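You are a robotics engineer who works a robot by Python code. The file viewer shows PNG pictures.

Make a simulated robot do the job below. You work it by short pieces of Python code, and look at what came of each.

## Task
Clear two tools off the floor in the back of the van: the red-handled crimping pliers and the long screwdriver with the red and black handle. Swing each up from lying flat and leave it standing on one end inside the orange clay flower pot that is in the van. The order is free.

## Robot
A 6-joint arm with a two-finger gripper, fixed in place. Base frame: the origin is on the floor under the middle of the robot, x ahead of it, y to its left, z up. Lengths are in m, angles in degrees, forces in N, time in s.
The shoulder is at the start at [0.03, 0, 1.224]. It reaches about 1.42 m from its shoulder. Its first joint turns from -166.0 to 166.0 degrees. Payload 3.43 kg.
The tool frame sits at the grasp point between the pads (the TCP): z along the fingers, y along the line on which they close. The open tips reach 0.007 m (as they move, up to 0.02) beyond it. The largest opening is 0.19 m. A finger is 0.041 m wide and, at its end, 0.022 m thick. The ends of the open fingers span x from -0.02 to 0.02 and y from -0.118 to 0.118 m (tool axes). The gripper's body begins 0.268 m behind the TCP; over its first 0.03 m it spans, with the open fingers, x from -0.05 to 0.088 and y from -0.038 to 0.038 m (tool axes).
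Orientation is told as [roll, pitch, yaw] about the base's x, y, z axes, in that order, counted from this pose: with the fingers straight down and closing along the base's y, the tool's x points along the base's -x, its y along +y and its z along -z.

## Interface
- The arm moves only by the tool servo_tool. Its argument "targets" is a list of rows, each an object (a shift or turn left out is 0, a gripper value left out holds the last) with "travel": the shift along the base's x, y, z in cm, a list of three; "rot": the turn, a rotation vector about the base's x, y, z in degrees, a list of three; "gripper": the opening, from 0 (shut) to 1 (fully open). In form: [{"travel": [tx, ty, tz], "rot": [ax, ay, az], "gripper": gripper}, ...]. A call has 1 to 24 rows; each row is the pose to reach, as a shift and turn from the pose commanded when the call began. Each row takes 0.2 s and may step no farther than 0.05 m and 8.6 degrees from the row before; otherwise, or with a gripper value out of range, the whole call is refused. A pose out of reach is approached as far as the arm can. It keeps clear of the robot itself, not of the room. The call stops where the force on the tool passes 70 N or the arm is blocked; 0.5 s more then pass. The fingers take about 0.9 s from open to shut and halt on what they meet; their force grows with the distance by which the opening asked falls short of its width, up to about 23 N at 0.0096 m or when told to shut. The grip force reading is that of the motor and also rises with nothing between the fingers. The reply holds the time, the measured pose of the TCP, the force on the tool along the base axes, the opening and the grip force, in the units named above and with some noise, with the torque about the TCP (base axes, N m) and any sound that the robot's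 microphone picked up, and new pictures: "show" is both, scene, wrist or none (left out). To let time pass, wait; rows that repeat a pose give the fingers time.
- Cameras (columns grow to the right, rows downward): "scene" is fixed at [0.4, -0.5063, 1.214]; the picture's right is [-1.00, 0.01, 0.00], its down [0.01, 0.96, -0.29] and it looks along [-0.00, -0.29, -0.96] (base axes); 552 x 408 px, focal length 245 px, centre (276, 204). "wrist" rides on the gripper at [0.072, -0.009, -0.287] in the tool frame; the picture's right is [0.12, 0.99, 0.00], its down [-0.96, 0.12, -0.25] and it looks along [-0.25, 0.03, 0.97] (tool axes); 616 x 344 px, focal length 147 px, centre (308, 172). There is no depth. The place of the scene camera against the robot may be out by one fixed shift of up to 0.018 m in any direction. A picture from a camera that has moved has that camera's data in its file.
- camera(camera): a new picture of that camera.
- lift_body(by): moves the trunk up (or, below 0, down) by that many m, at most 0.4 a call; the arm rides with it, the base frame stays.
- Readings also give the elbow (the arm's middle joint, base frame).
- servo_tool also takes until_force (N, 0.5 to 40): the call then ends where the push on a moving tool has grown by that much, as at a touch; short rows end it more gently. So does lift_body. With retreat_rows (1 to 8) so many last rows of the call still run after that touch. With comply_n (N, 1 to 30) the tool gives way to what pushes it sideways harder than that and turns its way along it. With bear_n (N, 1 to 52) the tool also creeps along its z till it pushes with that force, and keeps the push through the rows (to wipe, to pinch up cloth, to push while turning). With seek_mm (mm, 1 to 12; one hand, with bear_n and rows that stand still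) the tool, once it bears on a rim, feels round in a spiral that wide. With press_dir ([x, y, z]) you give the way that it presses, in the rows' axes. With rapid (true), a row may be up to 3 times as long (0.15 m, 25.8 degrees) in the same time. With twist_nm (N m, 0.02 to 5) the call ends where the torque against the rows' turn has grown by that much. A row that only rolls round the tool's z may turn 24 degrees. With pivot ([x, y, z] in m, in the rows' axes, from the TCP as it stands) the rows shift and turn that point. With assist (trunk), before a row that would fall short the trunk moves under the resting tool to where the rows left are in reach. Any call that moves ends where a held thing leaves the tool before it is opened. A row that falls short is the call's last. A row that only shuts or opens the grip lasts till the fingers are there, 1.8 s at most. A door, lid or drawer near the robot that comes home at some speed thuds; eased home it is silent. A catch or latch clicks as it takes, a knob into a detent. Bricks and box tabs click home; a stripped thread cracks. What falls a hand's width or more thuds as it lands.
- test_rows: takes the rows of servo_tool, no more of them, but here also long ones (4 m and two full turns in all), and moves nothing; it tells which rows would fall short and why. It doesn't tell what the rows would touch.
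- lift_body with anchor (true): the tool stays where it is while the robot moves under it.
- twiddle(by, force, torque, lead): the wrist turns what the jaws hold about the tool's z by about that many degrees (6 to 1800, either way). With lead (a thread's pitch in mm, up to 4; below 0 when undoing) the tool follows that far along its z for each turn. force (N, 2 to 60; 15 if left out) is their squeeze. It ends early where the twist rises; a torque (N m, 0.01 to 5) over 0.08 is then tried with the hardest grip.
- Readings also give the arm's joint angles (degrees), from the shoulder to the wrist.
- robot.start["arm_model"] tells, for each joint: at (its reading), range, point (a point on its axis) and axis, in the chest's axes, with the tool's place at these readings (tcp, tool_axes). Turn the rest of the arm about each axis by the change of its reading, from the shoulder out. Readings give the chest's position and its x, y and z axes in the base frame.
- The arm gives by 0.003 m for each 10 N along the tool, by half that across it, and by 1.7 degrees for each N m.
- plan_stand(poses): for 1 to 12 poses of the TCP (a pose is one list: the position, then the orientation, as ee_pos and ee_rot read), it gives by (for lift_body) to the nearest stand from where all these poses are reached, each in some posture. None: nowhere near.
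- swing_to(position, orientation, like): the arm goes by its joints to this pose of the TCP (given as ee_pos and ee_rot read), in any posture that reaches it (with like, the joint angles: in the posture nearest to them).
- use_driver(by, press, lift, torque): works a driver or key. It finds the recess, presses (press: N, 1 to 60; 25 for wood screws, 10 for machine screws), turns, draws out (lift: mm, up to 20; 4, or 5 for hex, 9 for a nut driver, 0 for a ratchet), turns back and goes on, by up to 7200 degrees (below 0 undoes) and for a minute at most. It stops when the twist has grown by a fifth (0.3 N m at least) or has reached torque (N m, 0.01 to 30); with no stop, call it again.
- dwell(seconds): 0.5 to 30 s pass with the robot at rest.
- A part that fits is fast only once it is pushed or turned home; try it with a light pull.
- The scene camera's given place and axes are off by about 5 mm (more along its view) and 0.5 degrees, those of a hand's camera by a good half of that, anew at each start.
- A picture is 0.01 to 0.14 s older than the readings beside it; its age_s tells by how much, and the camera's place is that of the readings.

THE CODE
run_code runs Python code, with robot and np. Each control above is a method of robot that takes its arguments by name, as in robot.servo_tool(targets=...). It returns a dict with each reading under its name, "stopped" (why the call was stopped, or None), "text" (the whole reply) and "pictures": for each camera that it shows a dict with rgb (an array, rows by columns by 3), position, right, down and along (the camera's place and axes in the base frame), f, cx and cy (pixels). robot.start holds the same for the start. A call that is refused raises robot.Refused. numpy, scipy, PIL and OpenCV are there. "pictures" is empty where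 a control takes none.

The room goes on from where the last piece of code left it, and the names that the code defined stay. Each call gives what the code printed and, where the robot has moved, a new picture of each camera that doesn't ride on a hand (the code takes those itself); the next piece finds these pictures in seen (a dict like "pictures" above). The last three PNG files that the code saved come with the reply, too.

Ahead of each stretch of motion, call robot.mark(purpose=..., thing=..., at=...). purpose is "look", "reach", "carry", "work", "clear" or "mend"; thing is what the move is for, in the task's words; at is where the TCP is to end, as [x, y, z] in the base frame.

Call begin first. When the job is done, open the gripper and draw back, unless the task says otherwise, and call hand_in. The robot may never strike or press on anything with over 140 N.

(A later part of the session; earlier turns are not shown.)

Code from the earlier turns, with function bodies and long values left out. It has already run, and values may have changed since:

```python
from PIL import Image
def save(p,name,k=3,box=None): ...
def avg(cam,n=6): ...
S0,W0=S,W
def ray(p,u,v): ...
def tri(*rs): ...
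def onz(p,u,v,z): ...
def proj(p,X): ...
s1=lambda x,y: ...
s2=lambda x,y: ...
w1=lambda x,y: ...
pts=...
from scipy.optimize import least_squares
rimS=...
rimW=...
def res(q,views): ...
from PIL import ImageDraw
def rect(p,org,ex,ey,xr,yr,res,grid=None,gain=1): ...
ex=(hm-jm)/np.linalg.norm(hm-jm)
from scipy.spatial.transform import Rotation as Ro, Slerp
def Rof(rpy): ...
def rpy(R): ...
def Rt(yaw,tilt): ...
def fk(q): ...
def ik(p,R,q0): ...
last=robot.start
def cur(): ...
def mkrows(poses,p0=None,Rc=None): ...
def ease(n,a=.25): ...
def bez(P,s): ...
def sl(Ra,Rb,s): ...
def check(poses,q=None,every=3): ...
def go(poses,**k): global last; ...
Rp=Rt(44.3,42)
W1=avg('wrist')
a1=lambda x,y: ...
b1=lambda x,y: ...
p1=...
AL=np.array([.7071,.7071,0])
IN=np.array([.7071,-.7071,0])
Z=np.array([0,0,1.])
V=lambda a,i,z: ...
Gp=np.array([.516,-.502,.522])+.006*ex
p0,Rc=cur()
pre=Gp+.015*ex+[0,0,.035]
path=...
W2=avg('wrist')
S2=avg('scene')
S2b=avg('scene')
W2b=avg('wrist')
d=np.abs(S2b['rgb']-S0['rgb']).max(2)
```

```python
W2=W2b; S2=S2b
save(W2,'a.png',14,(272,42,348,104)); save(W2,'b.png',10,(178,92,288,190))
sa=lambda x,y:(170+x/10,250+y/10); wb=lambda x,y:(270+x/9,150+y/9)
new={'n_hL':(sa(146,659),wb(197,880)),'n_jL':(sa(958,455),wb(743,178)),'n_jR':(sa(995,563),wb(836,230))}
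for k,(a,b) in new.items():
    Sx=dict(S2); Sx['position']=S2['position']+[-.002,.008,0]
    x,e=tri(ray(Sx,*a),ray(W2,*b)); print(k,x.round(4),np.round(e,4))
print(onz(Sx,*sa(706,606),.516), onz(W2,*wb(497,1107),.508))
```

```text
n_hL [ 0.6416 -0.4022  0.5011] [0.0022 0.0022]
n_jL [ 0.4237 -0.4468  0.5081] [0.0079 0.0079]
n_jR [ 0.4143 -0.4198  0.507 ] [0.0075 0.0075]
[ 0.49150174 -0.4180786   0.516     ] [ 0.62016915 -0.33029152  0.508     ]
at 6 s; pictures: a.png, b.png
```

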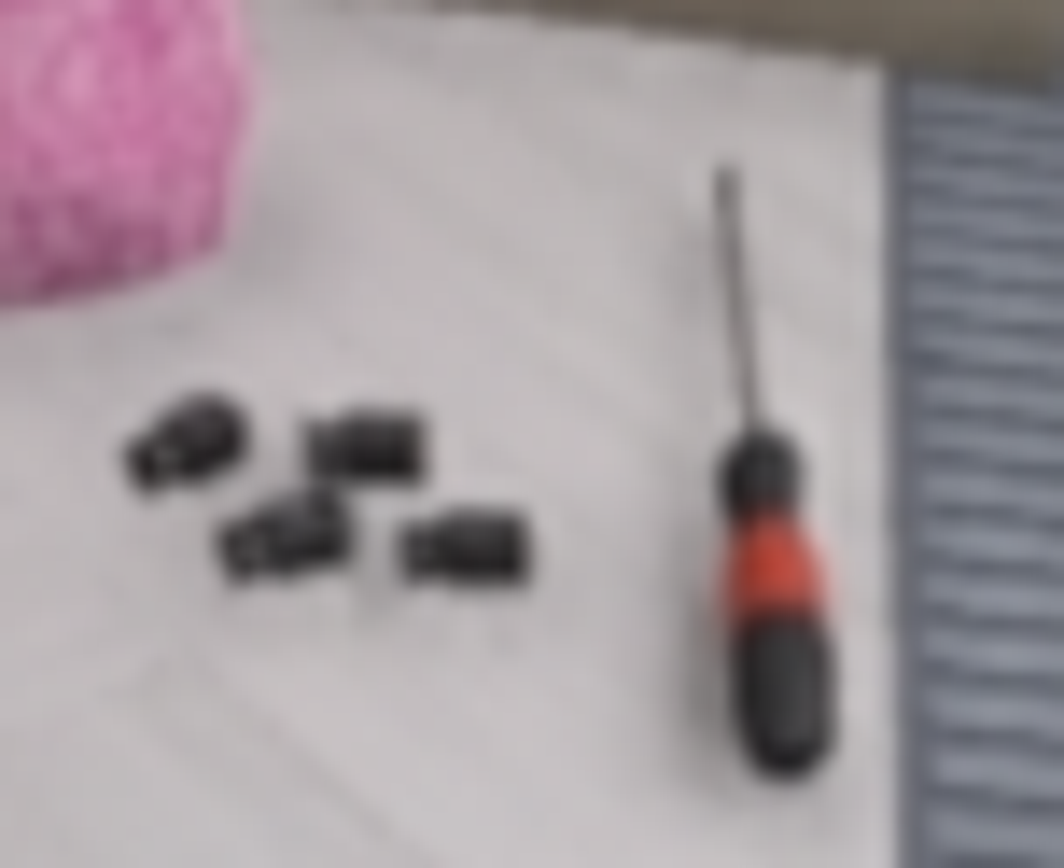

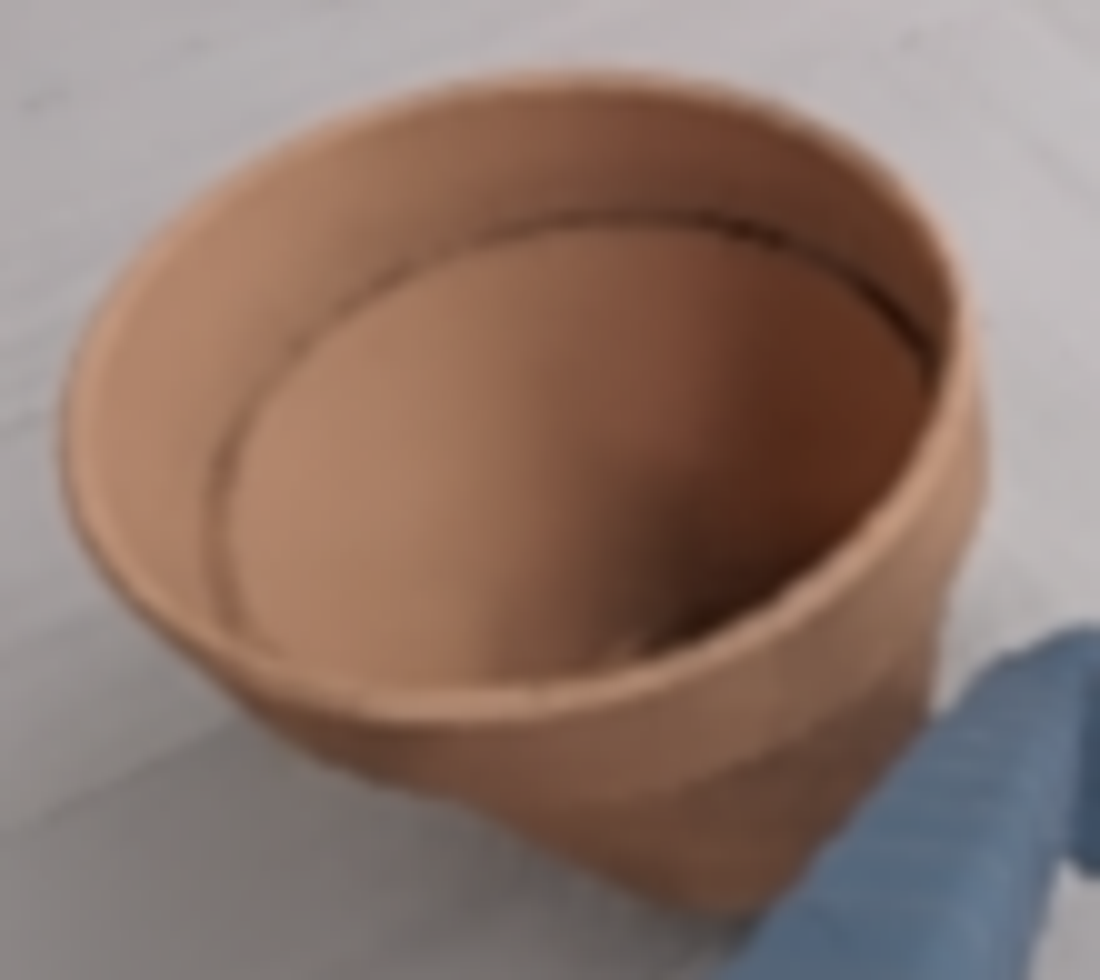

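```python
a2=lambda x,y:(272+x/14,42+y/14); b2=lambda x,y:(178+x/10,92+y/10)
views={'S':S0,'W0':W0,'W1':W1,'W2':W2}
obs={}
for k in p1: obs[k]={'S':pts[k][0],'W0':pts[k][1],'W1':p1[k]}
obs['sd_tip']={'S':s2(875,245),'W1':a1(391,100),'W2':a2(725,165)}
for k,v in {'c1':(188,445),'c2':(366,448),'c3':(286,538),'c4':(466,548),'corner':(884,68)}.items(): obs[k]['W2']=a2(*v)
for k,(a,b) in new.items(): obs[k]={'S':a,'W2':b}
t3=lambda x,y:(x/3,y/3)
obs['caseA']={'S':t3(872,273),'W1':t3(442,277),'W2':t3(723,103)}
obs['boxA']={'S':t3(731,180),'W1':t3(250,363),'W2':t3(537,50)}
obs['boxB']={'S':t3(683,240),'W1':t3(314,446),'W2':t3(515,93)}
rims={'S':rimS,'W0':rimW,'W2':[b2(*p) for p in [(58,440),(85,340),(170,225),(300,130),(450,80),(590,66),(740,85),(860,145),(945,240),(975,340),(945,470),(860,575),(740,655),(600,708),(450,722),(300,700),(170,630),(85,535)]]}
def corr(p,c):
    q=dict(p); B=np.array([p['right'],p['down'],p['along']]).T
    q['position']=np.array(p['position'])+B@c[:3]; B2=B@Ro.from_rotvec(c[3:6]).as_matrix()
    q['right'],q['down'],q['along']=B2.T; q['k']=c[6]; q['f']=p['f']*(1+c[7]); return q
def proj(p,X):
    X=np.atleast_2d(X)-np.array(p['position']); z=X@np.array(p['along']); x=X@np.array(p['right'])/z; y=X@np.array(p['down'])/z
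    m=1+p.get('k',0)*(x*x+y*y); return np.c_[p['cx']+p['f']*x*m,p['cy']+p['f']*y*m]
def ray(p,u,v):
    xd=(u-p['cx'])/p['f']; yd=(v-p['cy'])/p['f']; x,y=xd,yd
    for _ in range(6): m=1+p.get('k',0)*(x*x+y*y); x,y=xd/m,yd/m
    d=np.array(p['along'])+x*np.array(p['right'])+y*np.array(p['down'])
    return np.array(p['position']),d/np.linalg.norm(d)
def ba(sk,sf,verbose=True):
    keys=list(obs); X0=np.array([tri(*[ray(views[v],*uv) for v,uv in obs[k].items()])[0] for k in keys])
    def f(x,rep=False):
        cs,cw,pot=x[:8],x[8:16],x[16:20]; X=x[20:].reshape(-1,3)
        vv={v:corr(p,cs if v[0]=='S' else cw) for v,p in views.items()}; r=[]
        for k,P in zip(keys,X):
            e={v:(proj(vv[v],P)[0]-uv) for v,uv in obs[k].items()}
            for a in e.values(): r+=list(a/.4)
            if rep: print(k,P.round(4),{v:a.round(1).tolist() for v,a in e.items()})
        rr=np.array(res(pot,[(vv[v],pp) for v,pp in rims.items()])); r+=list(rr/.0015)
        if rep: print('rim rms',rr.std())
        r+=list(cs/np.r_[[.01]*3,[.007]*3,sk,sf]); r+=list(cw/np.r_[[.003]*3,[.005]*3,sk,sf]); return np.array(r)
    o=least_squares(f,np.r_[np.zeros(16),.6,-.6,.63,.07,X0.ravel()],loss='soft_l1',x_scale=.01,max_nfev=40)
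    print('cost',o.cost,'S',o.x[:8].round(4),'W',o.x[8:16].round(4),'pot',o.x[16:20].round(4))
    if verbose: f(o.x,True)
    return o.x[:8],o.x[8:16],o.x[16:20],dict(zip(keys,o.x[20:].reshape(-1,3)))
A_=ba(1e-5,1e-5,False); B_=ba(.05,.01)
```

```text
cost 71.09252691862716 S [-0.0026  0.0047  0.0052 -0.0137  0.001  -0.003   0.     -0.    ] W [ 0.0016  0.0051  0.0131 -0.0008  0.0041  0.0003  0.      0.    ] pot [ 0.6028 -0.5947  0.6202  0.0694]
cost 67.40877541522364 S [-0.0017 -0.0008  0.0063 -0.0246  0.0016 -0.0016  0.0153 -0.0019] W [ 0.0027  0.0037  0.0094 -0.004   0.0066  0.002   0.0058  0.0066] pot [ 0.6009 -0.5939  0.6211  0.0692]
pl_hL [ 0.6424 -0.4201  0.5085] {'S': [-0.2, -0.3], 'W0': [0.2, 0.1], 'W1': [0.4, -0.2]}
pl_hR [ 0.5952 -0.3681  0.5057] {'S': [-0.1, -0.3], 'W0': [0.1, -0.1], 'W1': [0.5, 0.1]}
pivot [ 0.5167 -0.4936  0.5079] {'S': [-0.1, -0.2], 'W0': [0.4, -0.1], 'W1': [-0.0, -0.0]}
jawL [ 0.4736 -0.5547  0.4984] {'S': [0.1, 0.3], 'W0': [-0.6, 0.1], 'W1': [-0.1, 0.0]}
jawR [ 0.4534 -0.533   0.4997] {'S': [0.2, 0.2], 'W0': [-0.4, 0.0], 'W1': [-0.1, 0.2]}
redL [ 0.554  -0.4813  0.5063] {'S': [0.1, 0.0], 'W0': [-0.1, -0.1], 'W1': [-0.0, 0.3]}
redR [ 0.5285 -0.4559  0.505 ] {'S': [0.1, 0.1], 'W0': [-0.3, -0.0], 'W1': [-0.0, 0.2]}
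sd_red [ 0.2441 -0.7024  0.5149] {'S': [0.1, 0.0], 'W0': [-0.2, 0.0], 'W1': [0.1, 0.1]}
sd_butt [ 0.2804 -0.6616  0.5071] {'S': [-0.3, -0.3], 'W0': [0.1, 0.0], 'W1': [0.5, -0.2]}
sd_front [ 0.2034 -0.7517  0.5106] {'S': [-0.0, 0.1], 'W0': [-0.2, 0.0], 'W1': [0.1, -0.0]}
c1 [ 0.317  -0.8439  0.4989] {'S': [-0.2, -0.2], 'W0': [0.4, -0.2], 'W1': [0.0, -0.0], 'W2': [-0.1, -0.1]}
c2 [ 0.2797 -0.8185  0.499 ] {'S': [-0.2, -0.3], 'W0': [0.4, -0.1], 'W1': [0.0, -0.0], 'W2': [0.0, -0.0]}
c3 [ 0.3201 -0.7991  0.4992] {'S': [-0.2, -0.2], 'W0': [0.1, -0.0], 'W1': [0.0, -0.0], 'W2': [0.1, 0.0]}
c4 [ 0.2853 -0.7715  0.4995] {'S': [-0.3, -0.2], 'W0': [0.2, -0.0], 'W1': [-0.0, -0.1], 'W2': [0.2, 0.0]}
corner [ 0.001  -0.9012  0.4905] {'S': [0.1, 0.3], 'W0': [-0.4, 0.1], 'W1': [-0.0, 0.0], 'W2': [-0.0, -0.0]}
sd_tip [ 0.1096 -0.8653  0.5034] {'S': [-0.0, -0.0], 'W1': [0.1, -0.0], 'W2': [-0.1, -0.0]}
n_hL [ 0.6363 -0.3979  0.517 ] {'S': [0.2, 1.3], 'W2': [-0.4, -0.1]}
n_jL [ 0.4274 -0.4352  0.5105] {'S': [0.2, 5.3], 'W2': [-0.7, -0.2]}
n_jR [ 0.4176 -0.4095  0.5083] {'S': [0.1, 4.8], 'W2': [-0.6, -0.2]}
caseA [ 0.3493 -1.0751  0.5353] {'S': [0.1, 0.6], 'W1': [-0.0, -0.2], 'W2': [-1.3, -0.0]}
boxA [ 0.4996 -1.1601  0.5757] {'S': [0.1, -0.0], 'W1': [-0.2, 0.3], 'W2': [0.2, 0.1]}
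boxB [ 0.5493 -1.0903  0.5711] {'S': [-0.2, -0.6], 'W1': [0.2, 0.1], 'W2': [0.2, -0.1]}
rim rms 0.001494232532424916
at 6 s; pictures: none, as the robot has not moved
```

```python
print(S2['age_s'],W2['age_s'])
last=robot.dwell(seconds=0.6); print(last['text'])
S3=avg('scene'); W3=avg('wrist'); print(S3['age_s'],W3['age_s'])
save(S3,'a.png',10,(170,250,290,360)); save(W3,'b.png',9,(270,150,385,285))
```

```text
0.112 0.026
time_s: 6.9
ee_pos: [0.5322, -0.4872, 0.5583]
ee_rot: [0.1, 42.1, 44.5]
contact_force: [-0.2, 0.3, 0.4]
mean force: [0.17, 0.1, 0.03]
moment: [0.02, 0.02, 0.0]
gripper_width: 0.0642
finger_force: 0.1
joint angles: [22.7, 82.1, 0.0, 78.1, -51.2, 52.4, -23.2]
elbow: [0.5572, -0.2213, 1.2594]
trunk travel left (down, up): [-0.201, 0.239]
chest position: [0.0016, -0.0003, 1.2215]
chest axes: [[1.0, -0.0001, -0.0011], [0.0001, 1.0, 0.0], [0.0011, 0.0, 1.0]]
0.113 0.028
at 7 s; pictures: scene, a.png, b.png
```

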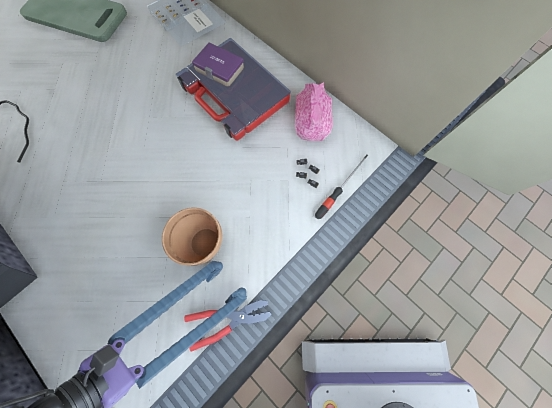

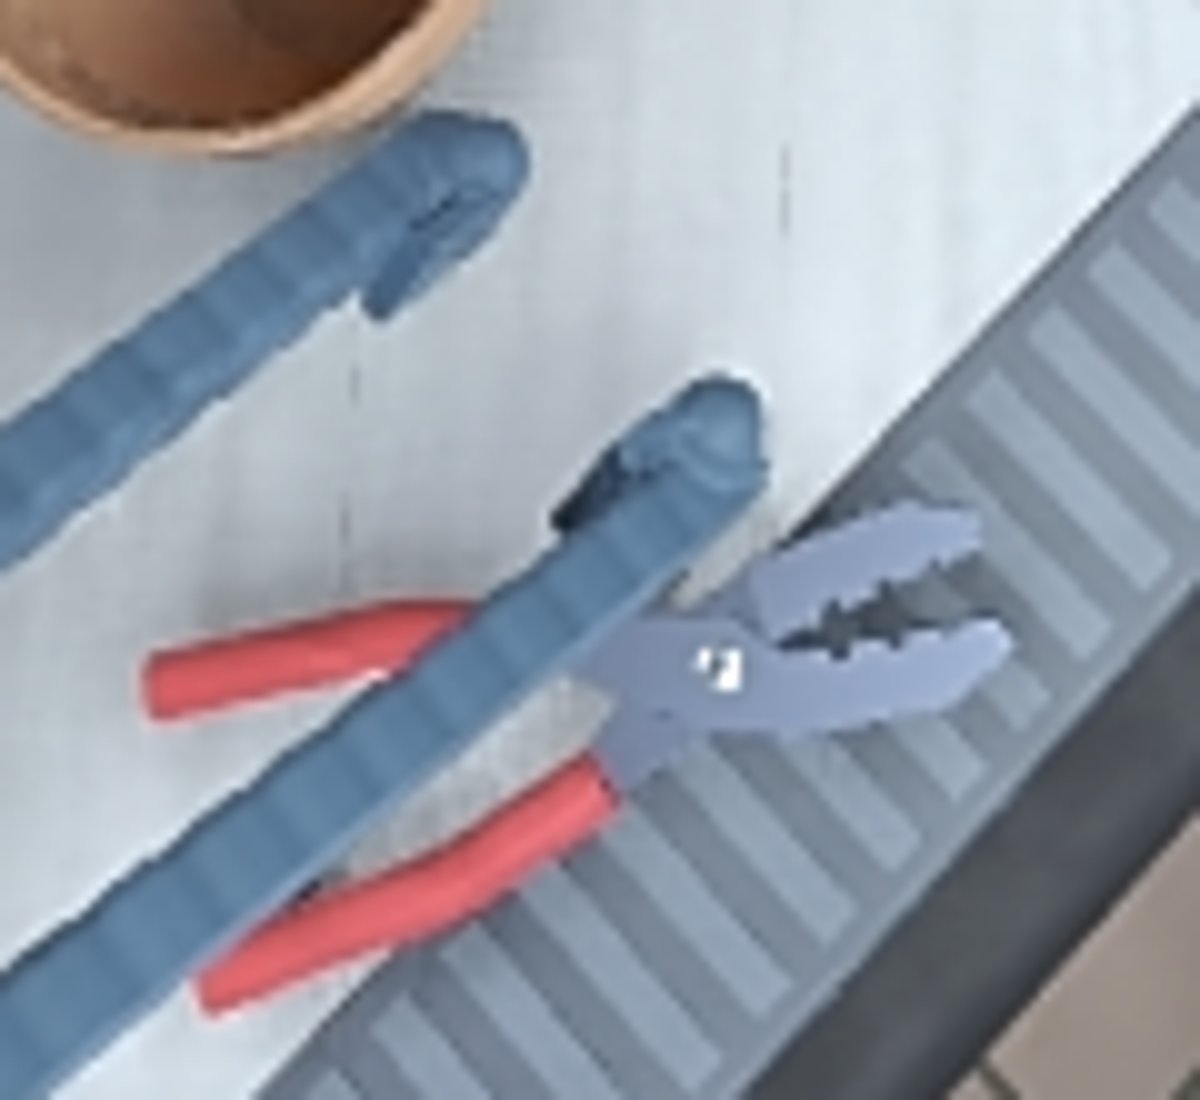

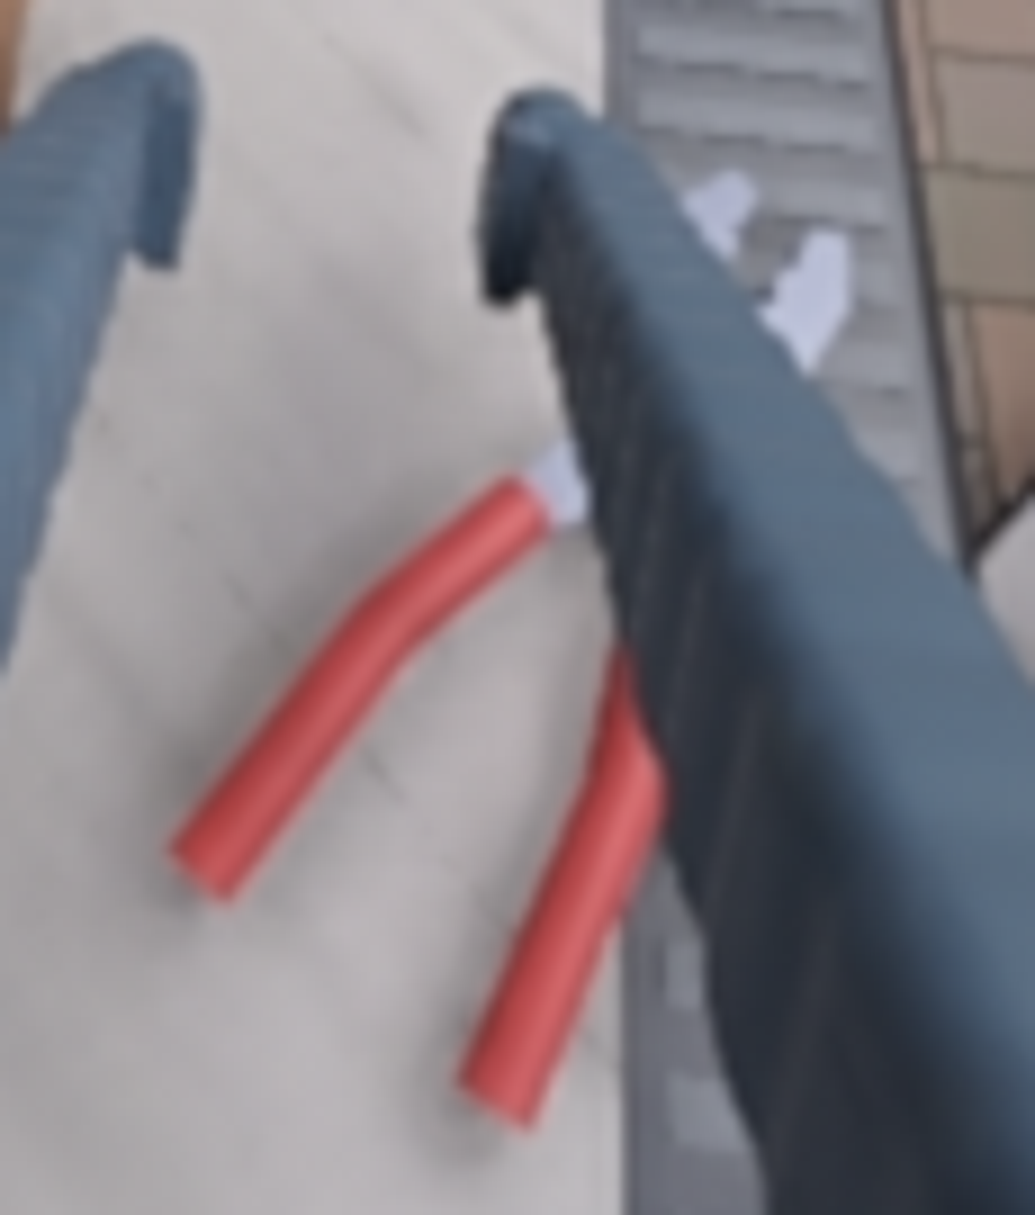

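```python
views['W3']=W3
for k,(a,b) in {'n_hL':(sa(147,688),wb(197,878)),'n_hR':(sa(203,988),wb(496,1105)),'n_jL':(sa(980,527),wb(742,180)),'n_jR':(sa(1010,636),wb(833,233))}.items(): obs[k]={'S':a,'W3':b}
A_=ba(1e-5,1e-5,True); B_=ba(.05,.01,False)
pT,RT=cur()
for cs,cw,pot,X in (A_,B_):
    Sc,Wc=corr(S3,cs),corr(W3,cw)
    print({k:v.round(4) for k,v in X.items() if k[:2]=='n_' or k=='corner'})
    print('pivot',onz(Sc,*sa(720,667),.515))
cs,cw,pot,X=A_; Sc,Wc=corr(S3,cs),corr(W3,cw)
def overlay(p,lines,name,k,box):
    im=Image.fromarray(np.asarray(p['rgb']).astype(np.uint8)).crop(box); im=im.resize((im.width*k,im.height*k),Image.BICUBIC); d=ImageDraw.Draw(im)
    for L in lines:
        uv=(proj(p,np.array(L))-box[:2])*k; d.line([tuple(a) for a in uv],fill=(0,255,0))
    im.save(name)
def pads(pT,RT,w): 
    t=np.linspace(0,2*np.pi,40); return [pT+np.c_[.02*np.cos(t),0*t+sg*w/2,.02*np.sin(t)-.013*(w/.19)**2]@RT.T for sg in (-1,1)]
overlay(Sc,pads(pT,RT,.0642),'a.png',14,(195,252,265,315)); overlay(Wc,pads(pT,RT,.0642),'b.png',14,(270,145,350,195))
```

```text
cost 38.200069254883864 S [-0.006   0.0053  0.0011 -0.0029  0.0017  0.      0.     -0.    ] W [-0.001   0.0048  0.0074 -0.0007 -0.0017  0.0014  0.      0.    ] pot [ 0.6072 -0.6002  0.6219  0.0704]
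pl_hL [ 0.6483 -0.4272  0.5085] {'S': [-0.2, -0.2], 'W0': [0.1, 0.1], 'W1': [0.3, -0.3]}
pl_hR [ 0.6008 -0.3748  0.5052] {'S': [-0.1, -0.1], 'W0': [-0.1, -0.0], 'W1': [0.3, 0.0]}
pivot [ 0.5219 -0.5013  0.5071] {'S': [-0.0, -0.0], 'W0': [0.3, -0.0], 'W1': [-0.2, -0.1]}
jawL [ 0.4785 -0.5629  0.4973] {'S': [0.1, 0.5], 'W0': [-0.7, 0.1], 'W1': [-0.2, 0.0]}
jawR [ 0.4581 -0.5409  0.4983] {'S': [0.3, 0.4], 'W0': [-0.6, 0.0], 'W1': [-0.2, 0.2]}
redL [ 0.5593 -0.4888  0.5058] {'S': [0.2, 0.2], 'W0': [-0.2, -0.0], 'W1': [-0.2, 0.2]}
redR [ 0.5336 -0.4632  0.5042] {'S': [0.2, 0.3], 'W0': [-0.4, 0.0], 'W1': [-0.2, 0.2]}
sd_red [ 0.2462 -0.712   0.5145] {'S': [0.2, 0.1], 'W0': [-0.4, 0.0], 'W1': [0.0, 0.3]}
sd_butt [ 0.2831 -0.6708  0.5062] {'S': [-0.1, -0.2], 'W0': [-0.0, 0.0], 'W1': [0.4, -0.1]}
sd_front [ 0.2049 -0.762   0.511 ] {'S': [0.1, 0.1], 'W0': [-0.4, 0.1], 'W1': [0.1, 0.1]}
c1 [ 0.3198 -0.8559  0.5001] {'S': [-0.1, -0.1], 'W0': [0.1, -0.2], 'W1': [0.1, 0.1], 'W2': [-0.0, -0.1]}
c2 [ 0.282  -0.8299  0.5   ] {'S': [-0.0, -0.2], 'W0': [0.2, -0.1], 'W1': [0.0, 0.0], 'W2': [-0.0, -0.0]}
c3 [ 0.3229 -0.8103  0.5   ] {'S': [-0.1, -0.1], 'W0': [-0.1, -0.0], 'W1': [0.1, 0.0], 'W2': [0.1, -0.0]}
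c4 [ 0.2877 -0.7821  0.5001] {'S': [-0.1, -0.1], 'W0': [0.0, 0.0], 'W1': [0.0, -0.0], 'W2': [0.1, 0.0]}
corner [-5.000e-04 -9.139e-01  4.941e-01] {'S': [0.0, 0.4], 'W0': [-1.0, -0.1], 'W1': [-0.0, 0.2], 'W2': [0.2, -0.2]}
sd_tip [ 0.1093 -0.8776  0.5055] {'S': [0.0, -0.0], 'W1': [0.1, 0.0], 'W2': [-0.1, -0.0]}
n_hL [ 0.6418 -0.3994  0.5161] {'S': [0.2, 0.6], 'W3': [-0.3, -0.1]}
n_jL [ 0.4268 -0.4374  0.5051] {'S': [0.0, 0.0], 'W3': [-0.0, -0.0]}
n_jR [ 0.4189 -0.4108  0.5047] {'S': [-0.0, -0.2], 'W3': [0.1, 0.1]}
caseA [ 0.3521 -1.0921  0.5399] {'S': [0.1, 0.7], 'W1': [-0.0, -0.2], 'W2': [-0.9, -0.0]}
boxA [ 0.5057 -1.1799  0.5828] {'S': [-0.0, -0.0], 'W1': [-0.4, 0.3], 'W2': [0.9, 0.1]}
boxB [ 0.5564 -1.108   0.577 ] {'S': [-0.4, -0.6], 'W1': [0.1, 0.2], 'W2': [0.9, -0.0]}
n_hR [ 0.622  -0.3322  0.515 ] {'S': [-0.0, -0.3], 'W3': [0.1, 0.1]}
rim rms 0.0014017060630583057
cost 33.84455817669231 S [-0.0047 -0.      0.0029 -0.0134  0.0009  0.0004  0.016  -0.0023] W [-0.0001  0.0034  0.0046 -0.0043  0.0002  0.002   0.0063  0.0062] pot [ 0.6057 -0.5995  0.6222  0.07  ]
{'corner': array([-5.000e-04, -9.139e-01,  4.941e-01]), 'n_hL': array([ 0.6418, -0.3994,  0.5161]), 'n_jL': array([ 0.4268, -0.4374,  0.5051]), 'n_jR': array([ 0.4189, -0.4108,  0.5047]), 'n_hR': array([ 0.622 , -0.3322,  0.515 ])}
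pivot [ 0.49416081 -0.40481484  0.515     ]
{'corner': array([ 2.000e-04, -9.106e-01,  4.902e-01]), 'n_hL': array([ 0.641 , -0.3986,  0.5153]), 'n_jL': array([ 0.4262, -0.436 ,  0.5064]), 'n_jR': array([ 0.4182, -0.4095,  0.5059]), 'n_hR': array([ 0.6211, -0.331 ,  0.5139])}
pivot [ 0.49346352 -0.40340758  0.515     ]
at 7 s; pictures: a.png, b.png
```

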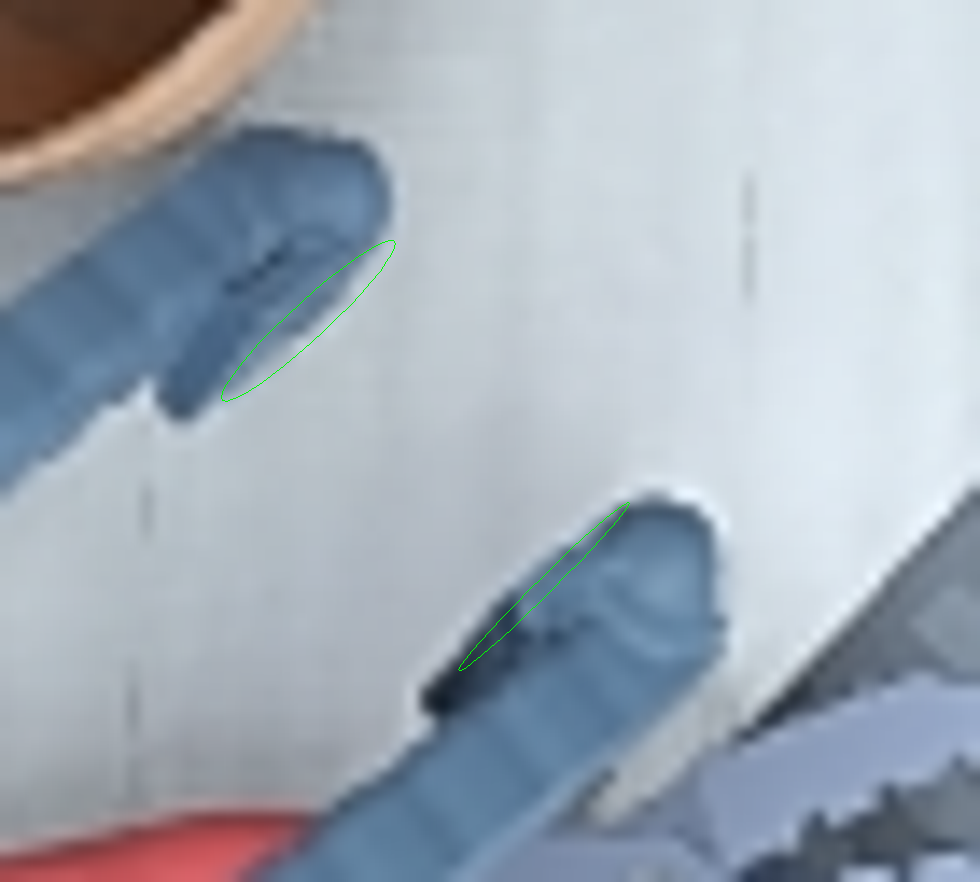

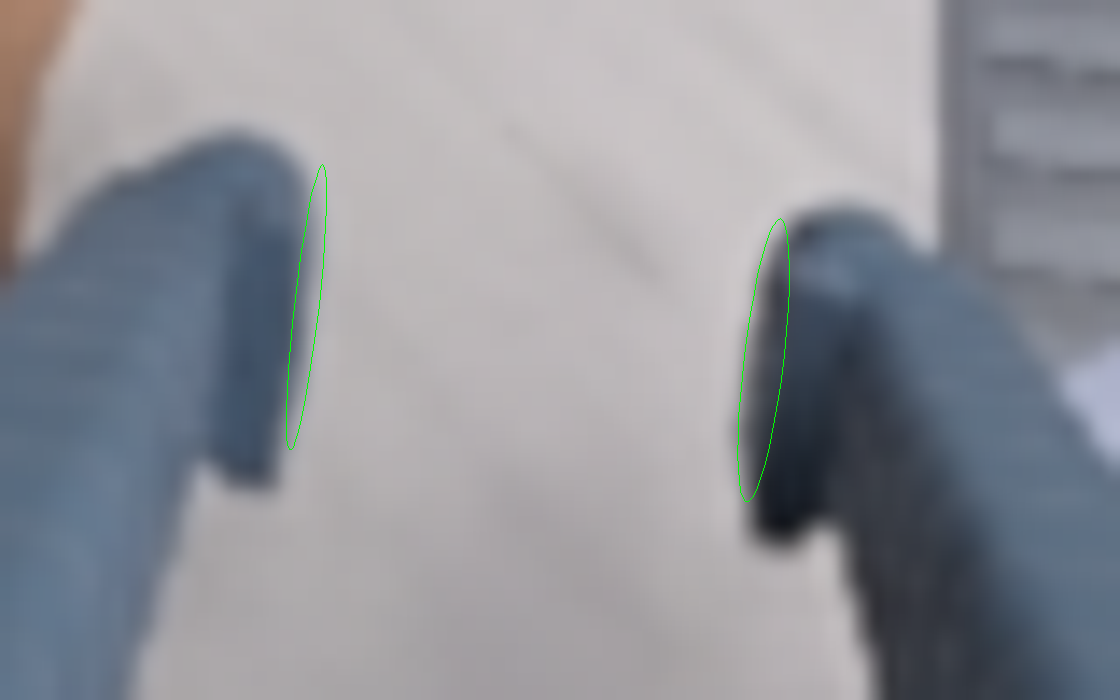

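```python
pS=np.array(robot.start['ee_pos']); RS=Rof(robot.start['ee_rot'])
rect(corr(S0,cs),pS+RS@[0,-.095,0],RS[:,0],-RS[:,2],(-.05,.05),(-.04,.12),.0002,.01).save('a.png')
jm=(X['n_jL']+X['n_jR'])/2; hm=(X['n_hL']+X['n_hR'])/2
ex=hm-jm; ex[2]=0; print(np.linalg.norm(ex)); ex/=np.linalg.norm(ex); ey=np.cross(Z,ex); print(jm,hm,np.degrees(np.arctan2(ex[1],ex[0])))
o=jm.copy(); o[2]=.509
im=Image.new('RGB',(1040,1120)); im.paste(rect(Sc,o,ex,ey,(-.02,.24),(-.07,.07),.00025,.01),(0,0)); im.paste(rect(Wc,o,ex,ey,(-.02,.24),(-.07,.07),.00025,.01),(0,560)); im.save('b.png')
save(S3,'c.png',5,(0,240,290,408))
```

```text
0.2169998974053088
[ 0.42286674 -0.42408577  0.50487864] [ 0.6318967  -0.36581544  0.51551758] 15.576633274785845
at 7 s; pictures: a.png, b.png, c.png
```

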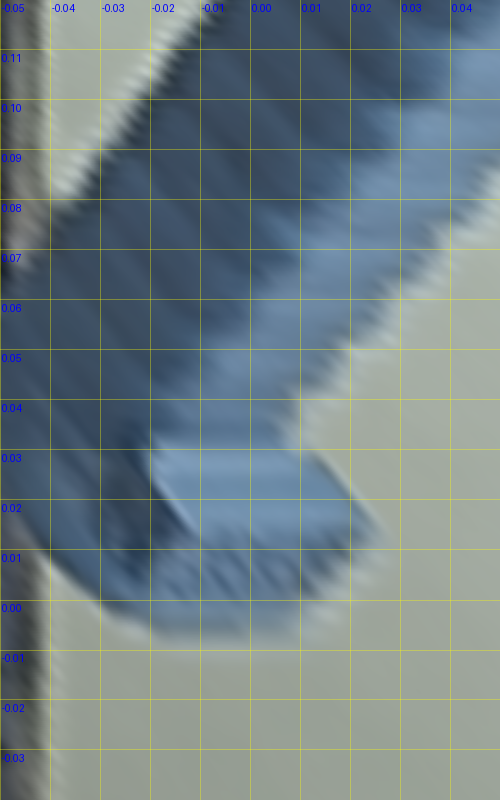

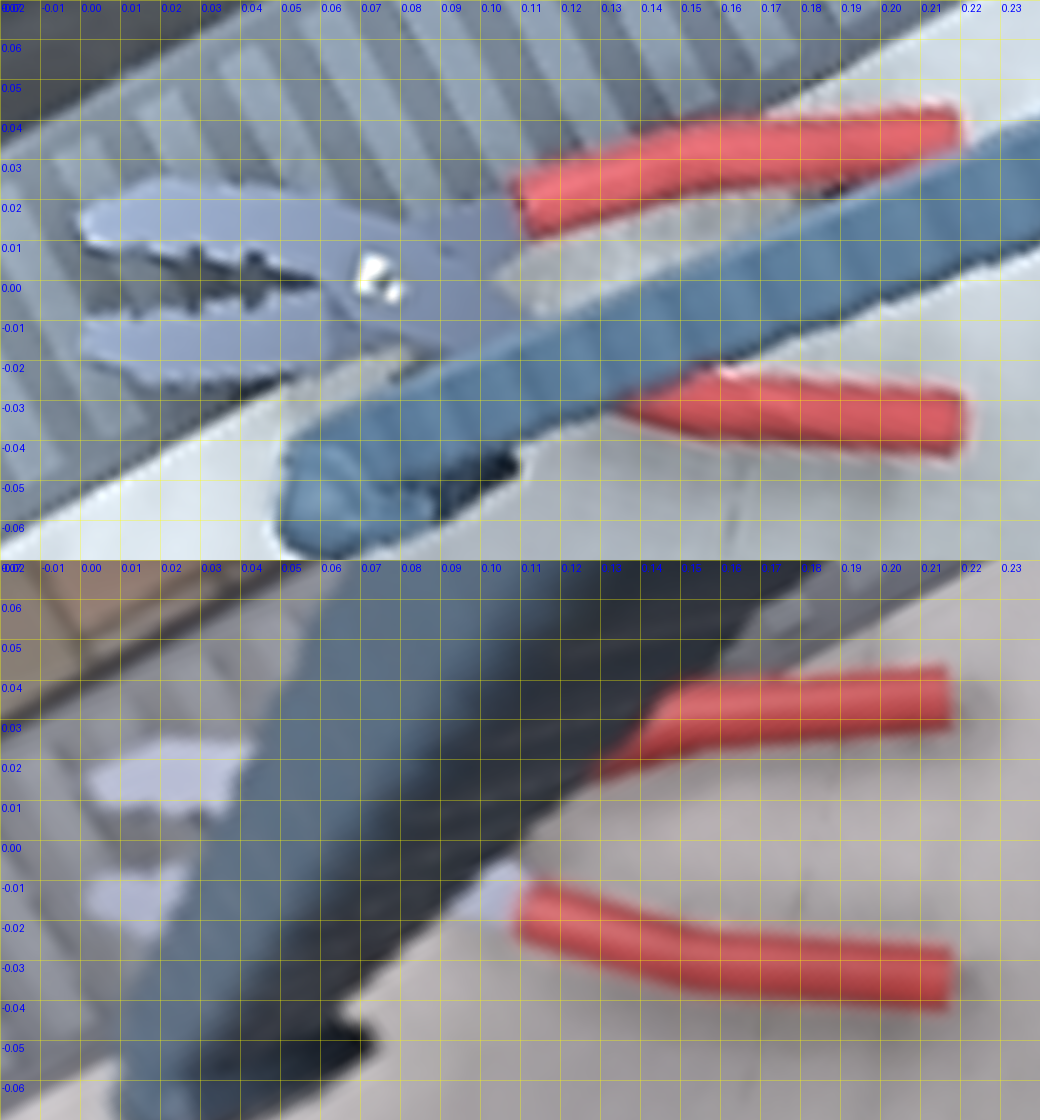

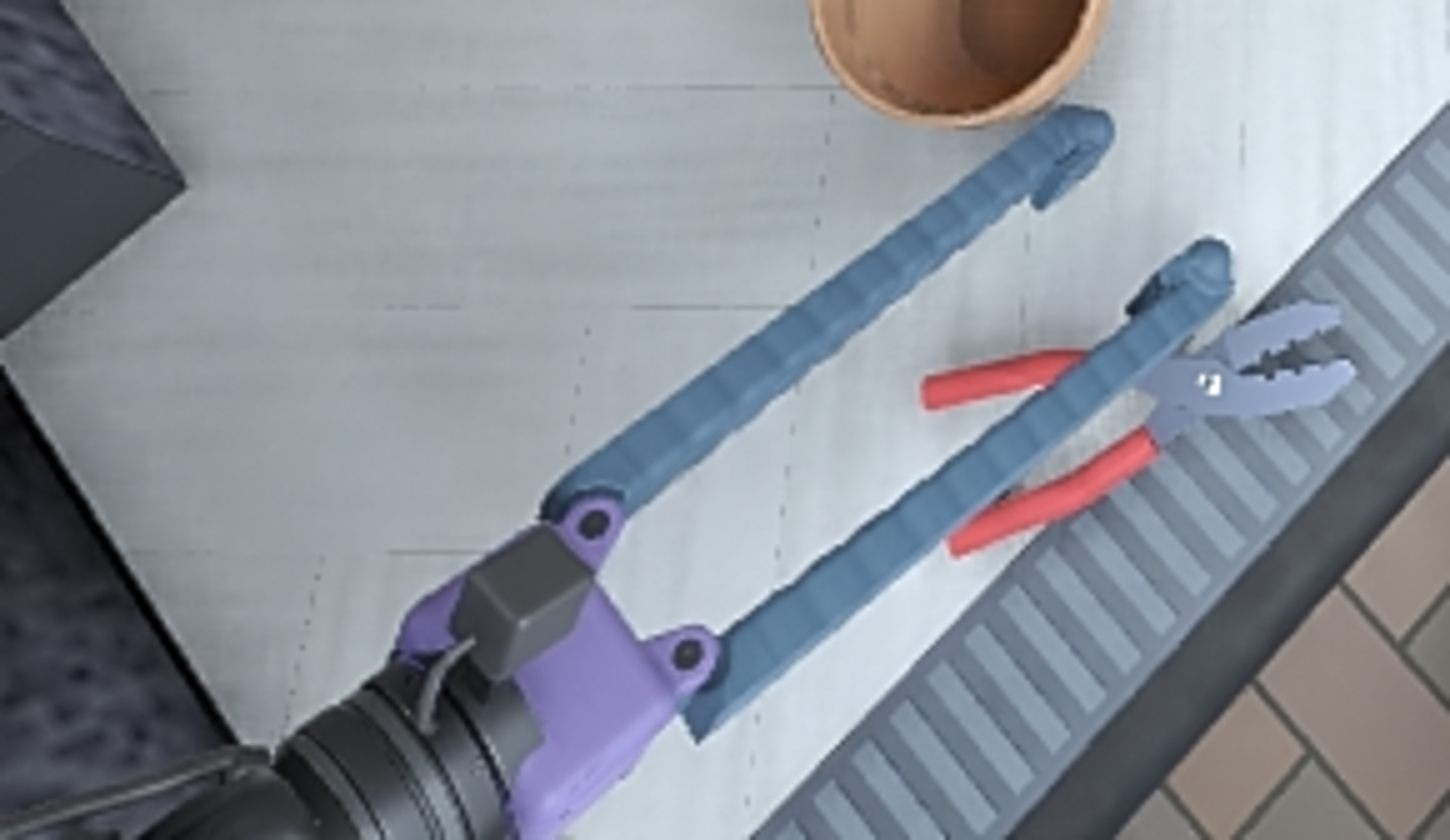

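```python
Gp=jm+.081*ex; Gp[2]=.528; Rp=Rt(15.6,45)
robot.mark(purpose='reach',thing='red-handled crimping pliers',at=Gp.tolist())
p0,Rc=cur(); pre=Gp+[0,0,.02]
path=[(bez([p0,p0+[-.01,.03,.012],pre+[0,0,.026],pre],s),sl(Rc,Rp,s),.058) for s in ease(8,.35)]
check(path,every=2)
go(path)
W4=avg('wrist'); S4=avg('scene'); pT,RT=cur()
def pads(pT,RT,w): return [pT+np.array([[-.02,sg*w/2,-.02],[.02,sg*w/2,-.02],[.02,sg*w/2,.02],[-.02,sg*w/2,.02],[-.02,sg*w/2,-.02]])@RT.T for sg in (-1,1)]
L=[[[*(pT+RT[:,1]*sg*.029)[:2],.509] for sg in (-1,1)],[[*(pT+ex*sg*.03)[:2],.509] for sg in (-1,1)]]
overlay(corr(S4,cs),pads(pT,RT,.058)+L,'a.png',12,(180,285,280,360)); overlay(corr(W4,cw),pads(pT,RT,.058)+L,'b.png',12,(265,140,355,240))
```

```text
0 [ 0.531 -0.484  0.56 ] [ 23.  82.   0.  77. -50.  53. -24.] 0.0 elb [ 0.56 -0.22  1.25] wr [ 0.73 -0.29  0.87] walls 0.96 0.2
2 [ 0.521 -0.455  0.566] [ 22.  83.   0.  74. -43.  58. -23.] 0.0 elb [ 0.56 -0.21  1.25] wr [ 0.75 -0.29  0.87] walls 0.98 0.18
4 [ 0.506 -0.416  0.564] [ 22.  85.   0.  70. -34.  64. -20.] 0.0 elb [ 0.56 -0.21  1.23] wr [ 0.77 -0.3   0.86] walls 0.98 0.17
6 [ 0.501 -0.403  0.551] [ 23.  88.   0.  64. -29.  69. -19.] 0.0 elb [ 0.56 -0.22  1.2 ] wr [ 0.78 -0.32  0.84] walls 0.98 0.18
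7 [ 0.501 -0.402  0.548] [ 23.  88.   0.  62. -28.  70. -19.] 0.0 elb [ 0.55 -0.22  1.19] wr [ 0.78 -0.32  0.84] walls 0.98 0.18
rows 8 max step 0.0227 5.57
None
time_s: 8.9
ee_pos: [0.5, -0.4019, 0.5467]
ee_rot: [0.0, 45.0, 15.7]
contact_force: [-0.3, -0.5, 0.5]
moment: [-0.02, 0.0, 0.03]
gripper_width: 0.0583
finger_force: 0.1
joint angles: [23.2, 88.1, 0.0, 62.9, -28.3, 69.3, -18.9]
elbow: [0.5591, -0.2225, 1.1978]
joints allow a turn about the tool's z of: [190.0, -150.0]
trunk travel left (down, up): [-0.201, 0.239]
chest position: [0.0016, -0.0001, 1.2215]
chest axes: [[1.0, -0.0001, -0.001], [0.0001, 1.0, -0.0001], [0.001, 0.0001, 1.0]]
at 9 s; pictures: scene, a.png, b.png
```

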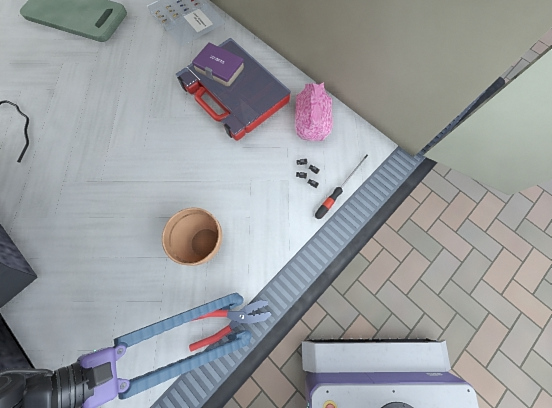

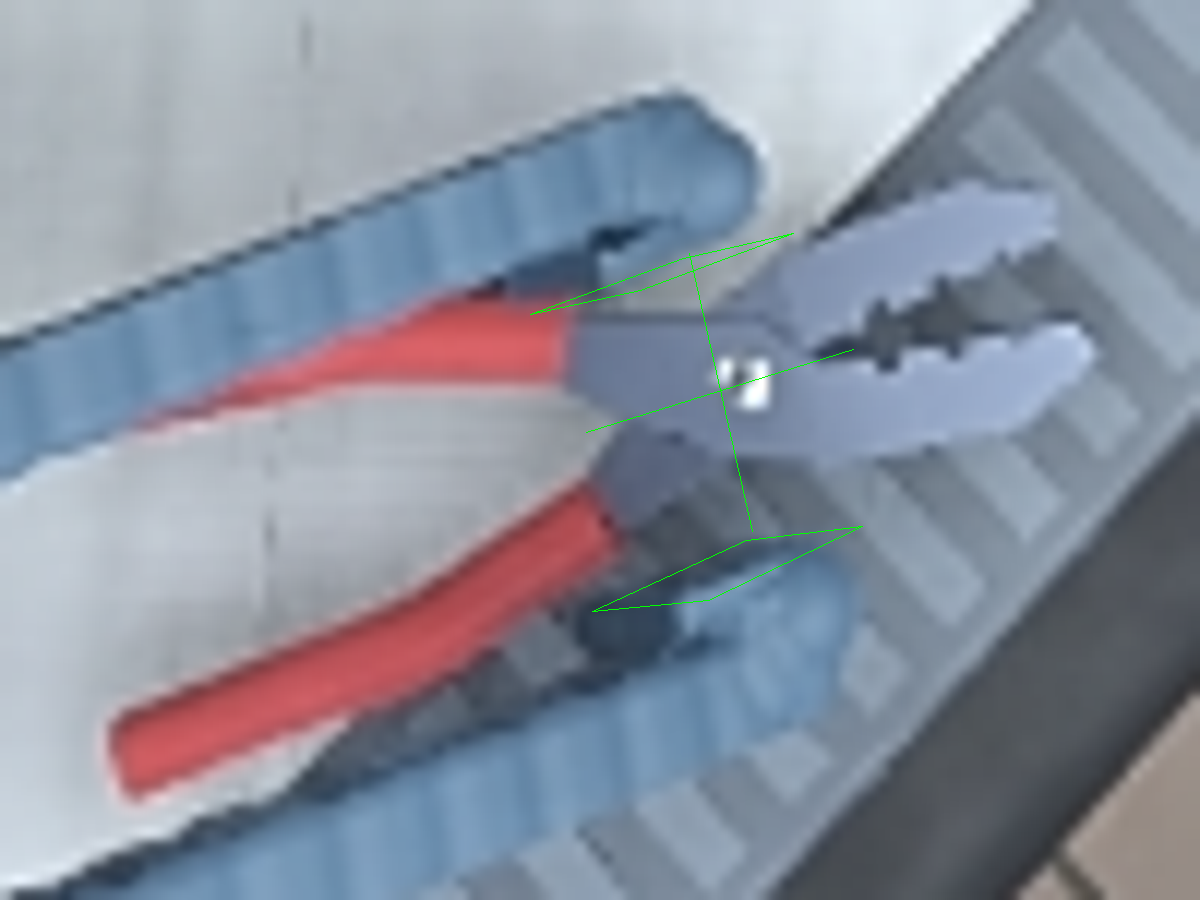

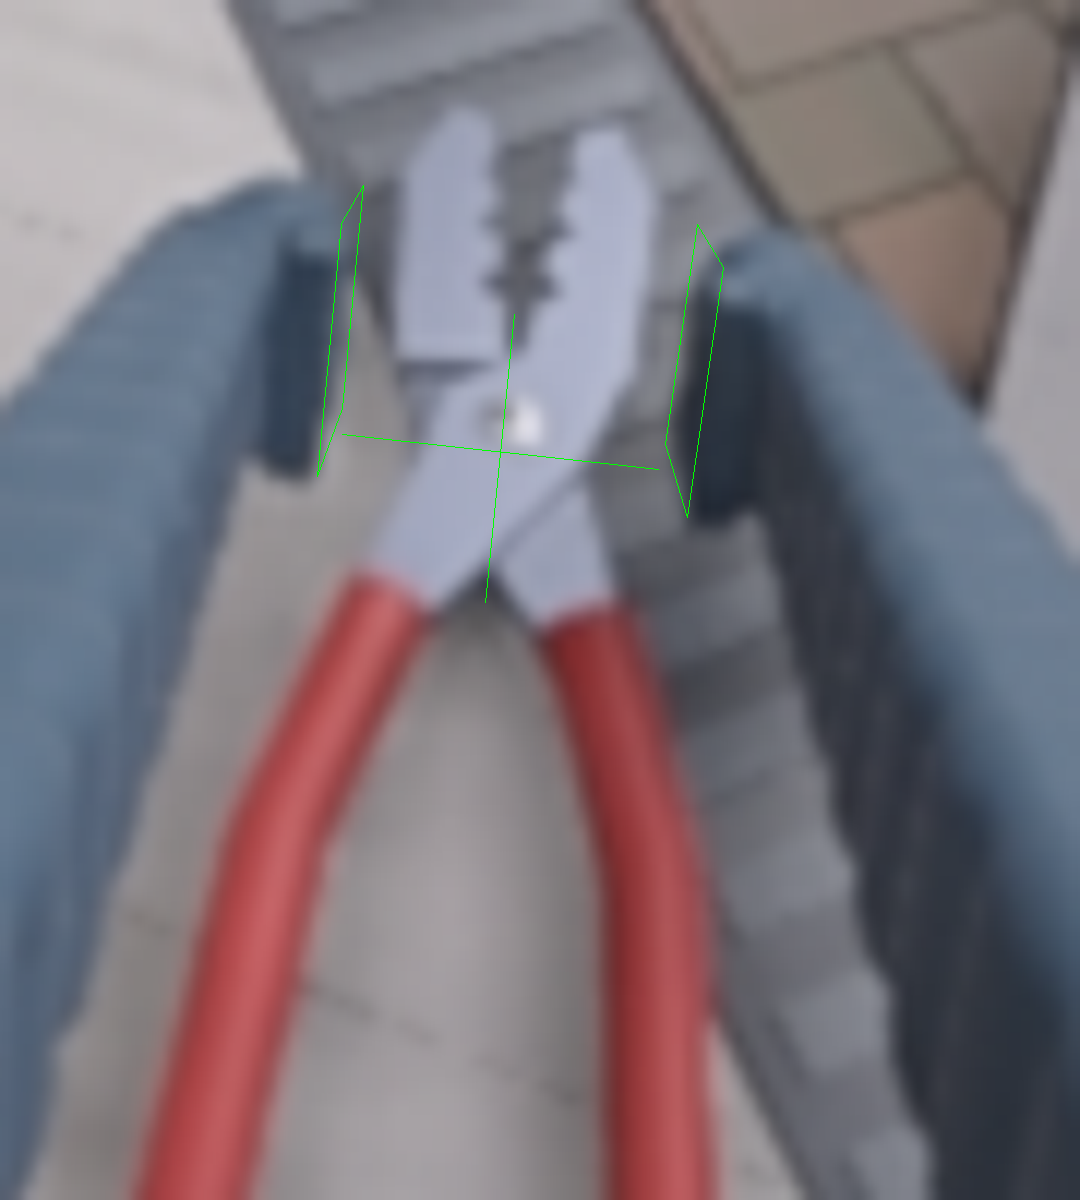

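```python
p0,Rc=cur()
path=[(p0+[0.0005,0.0005,-d],Rp,None) for d in [.004,.008,.012]+list(np.arange(.014,.0321,.0015))]
go(path,until_force=2.5)
```

```text
rows 16 max step 0.0041 0.1
stopped in row 11: the force on the tool changed by as much as was asked; the commanded pose now lies on the row's line, as far along as the tool got
time_s: 11.7
ee_pos: [0.5023, -0.4021, 0.5258]
ee_rot: [-0.1, 45.0, 15.7]
contact_force: [-0.7, 0.3, -0.6]
moment: [-0.03, 0.02, -0.02]
gripper_width: 0.0583
finger_force: 0.0
joint angles: [23.1, 90.4, 0.0, 60.4, -28.3, 69.5, -19.0]
elbow: [0.5525, -0.2247, 1.1722]
joints allow a turn about the tool's z of: [190.0, -150.0]
trunk travel left (down, up): [-0.201, 0.239]
chest position: [0.0017, -0.0003, 1.2215]
chest axes: [[1.0, 0.0, -0.0012], [0.0, 1.0, 0.0001], [0.0012, -0.0001, 1.0]]
stopped in row 11: the force on the tool changed by as much as was asked; the commanded pose now lies on the row's line, as far along as the tool got
at 12 s; pictures: scene
```

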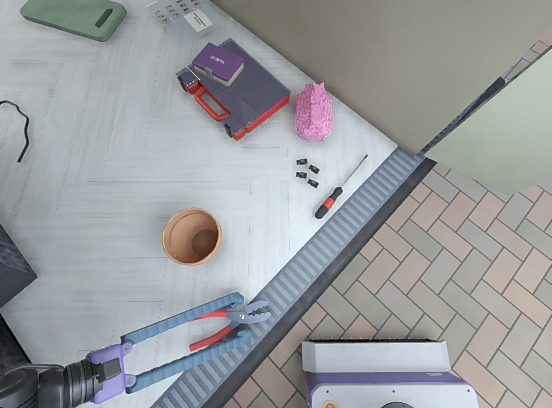

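```python
p0,Rc=cur()
go([(p0+[0,0,.0005],Rc,g) for g in (.044,.032,.02,0)])
W5=avg('wrist'); S5=avg('scene'); pG,RG=cur()
save(S5,'a.png',12,(180,285,280,360)); save(W5,'b.png',10,(260,140,360,260))
```

```text
rows 4 max step 0.0005 0
None
time_s: 13.5
ee_pos: [0.5008, -0.4015, 0.5259]
ee_rot: [0.3, 45.0, 16.0]
contact_force: [-1.9, -0.4, 1.3]
mean force: [-0.56, 0.77, 1.99]
moment: [0.11, 0.04, 0.03]
gripper_width: 0.0292
finger_force: 21.3
joint angles: [23.2, 90.3, 0.0, 60.5, -28.2, 69.5, -19.4]
elbow: [0.5553, -0.2259, 1.1784]
joints allow a turn about the tool's z of: [190.0, -150.0]
trunk travel left (down, up): [-0.201, 0.239]
chest position: [0.0015, -0.0002, 1.2215]
chest axes: [[1.0, 0.0, -0.001], [0.0, 1.0, 0.0], [0.001, 0.0, 1.0]]
at 14 s; pictures: scene, a.png, b.png
```

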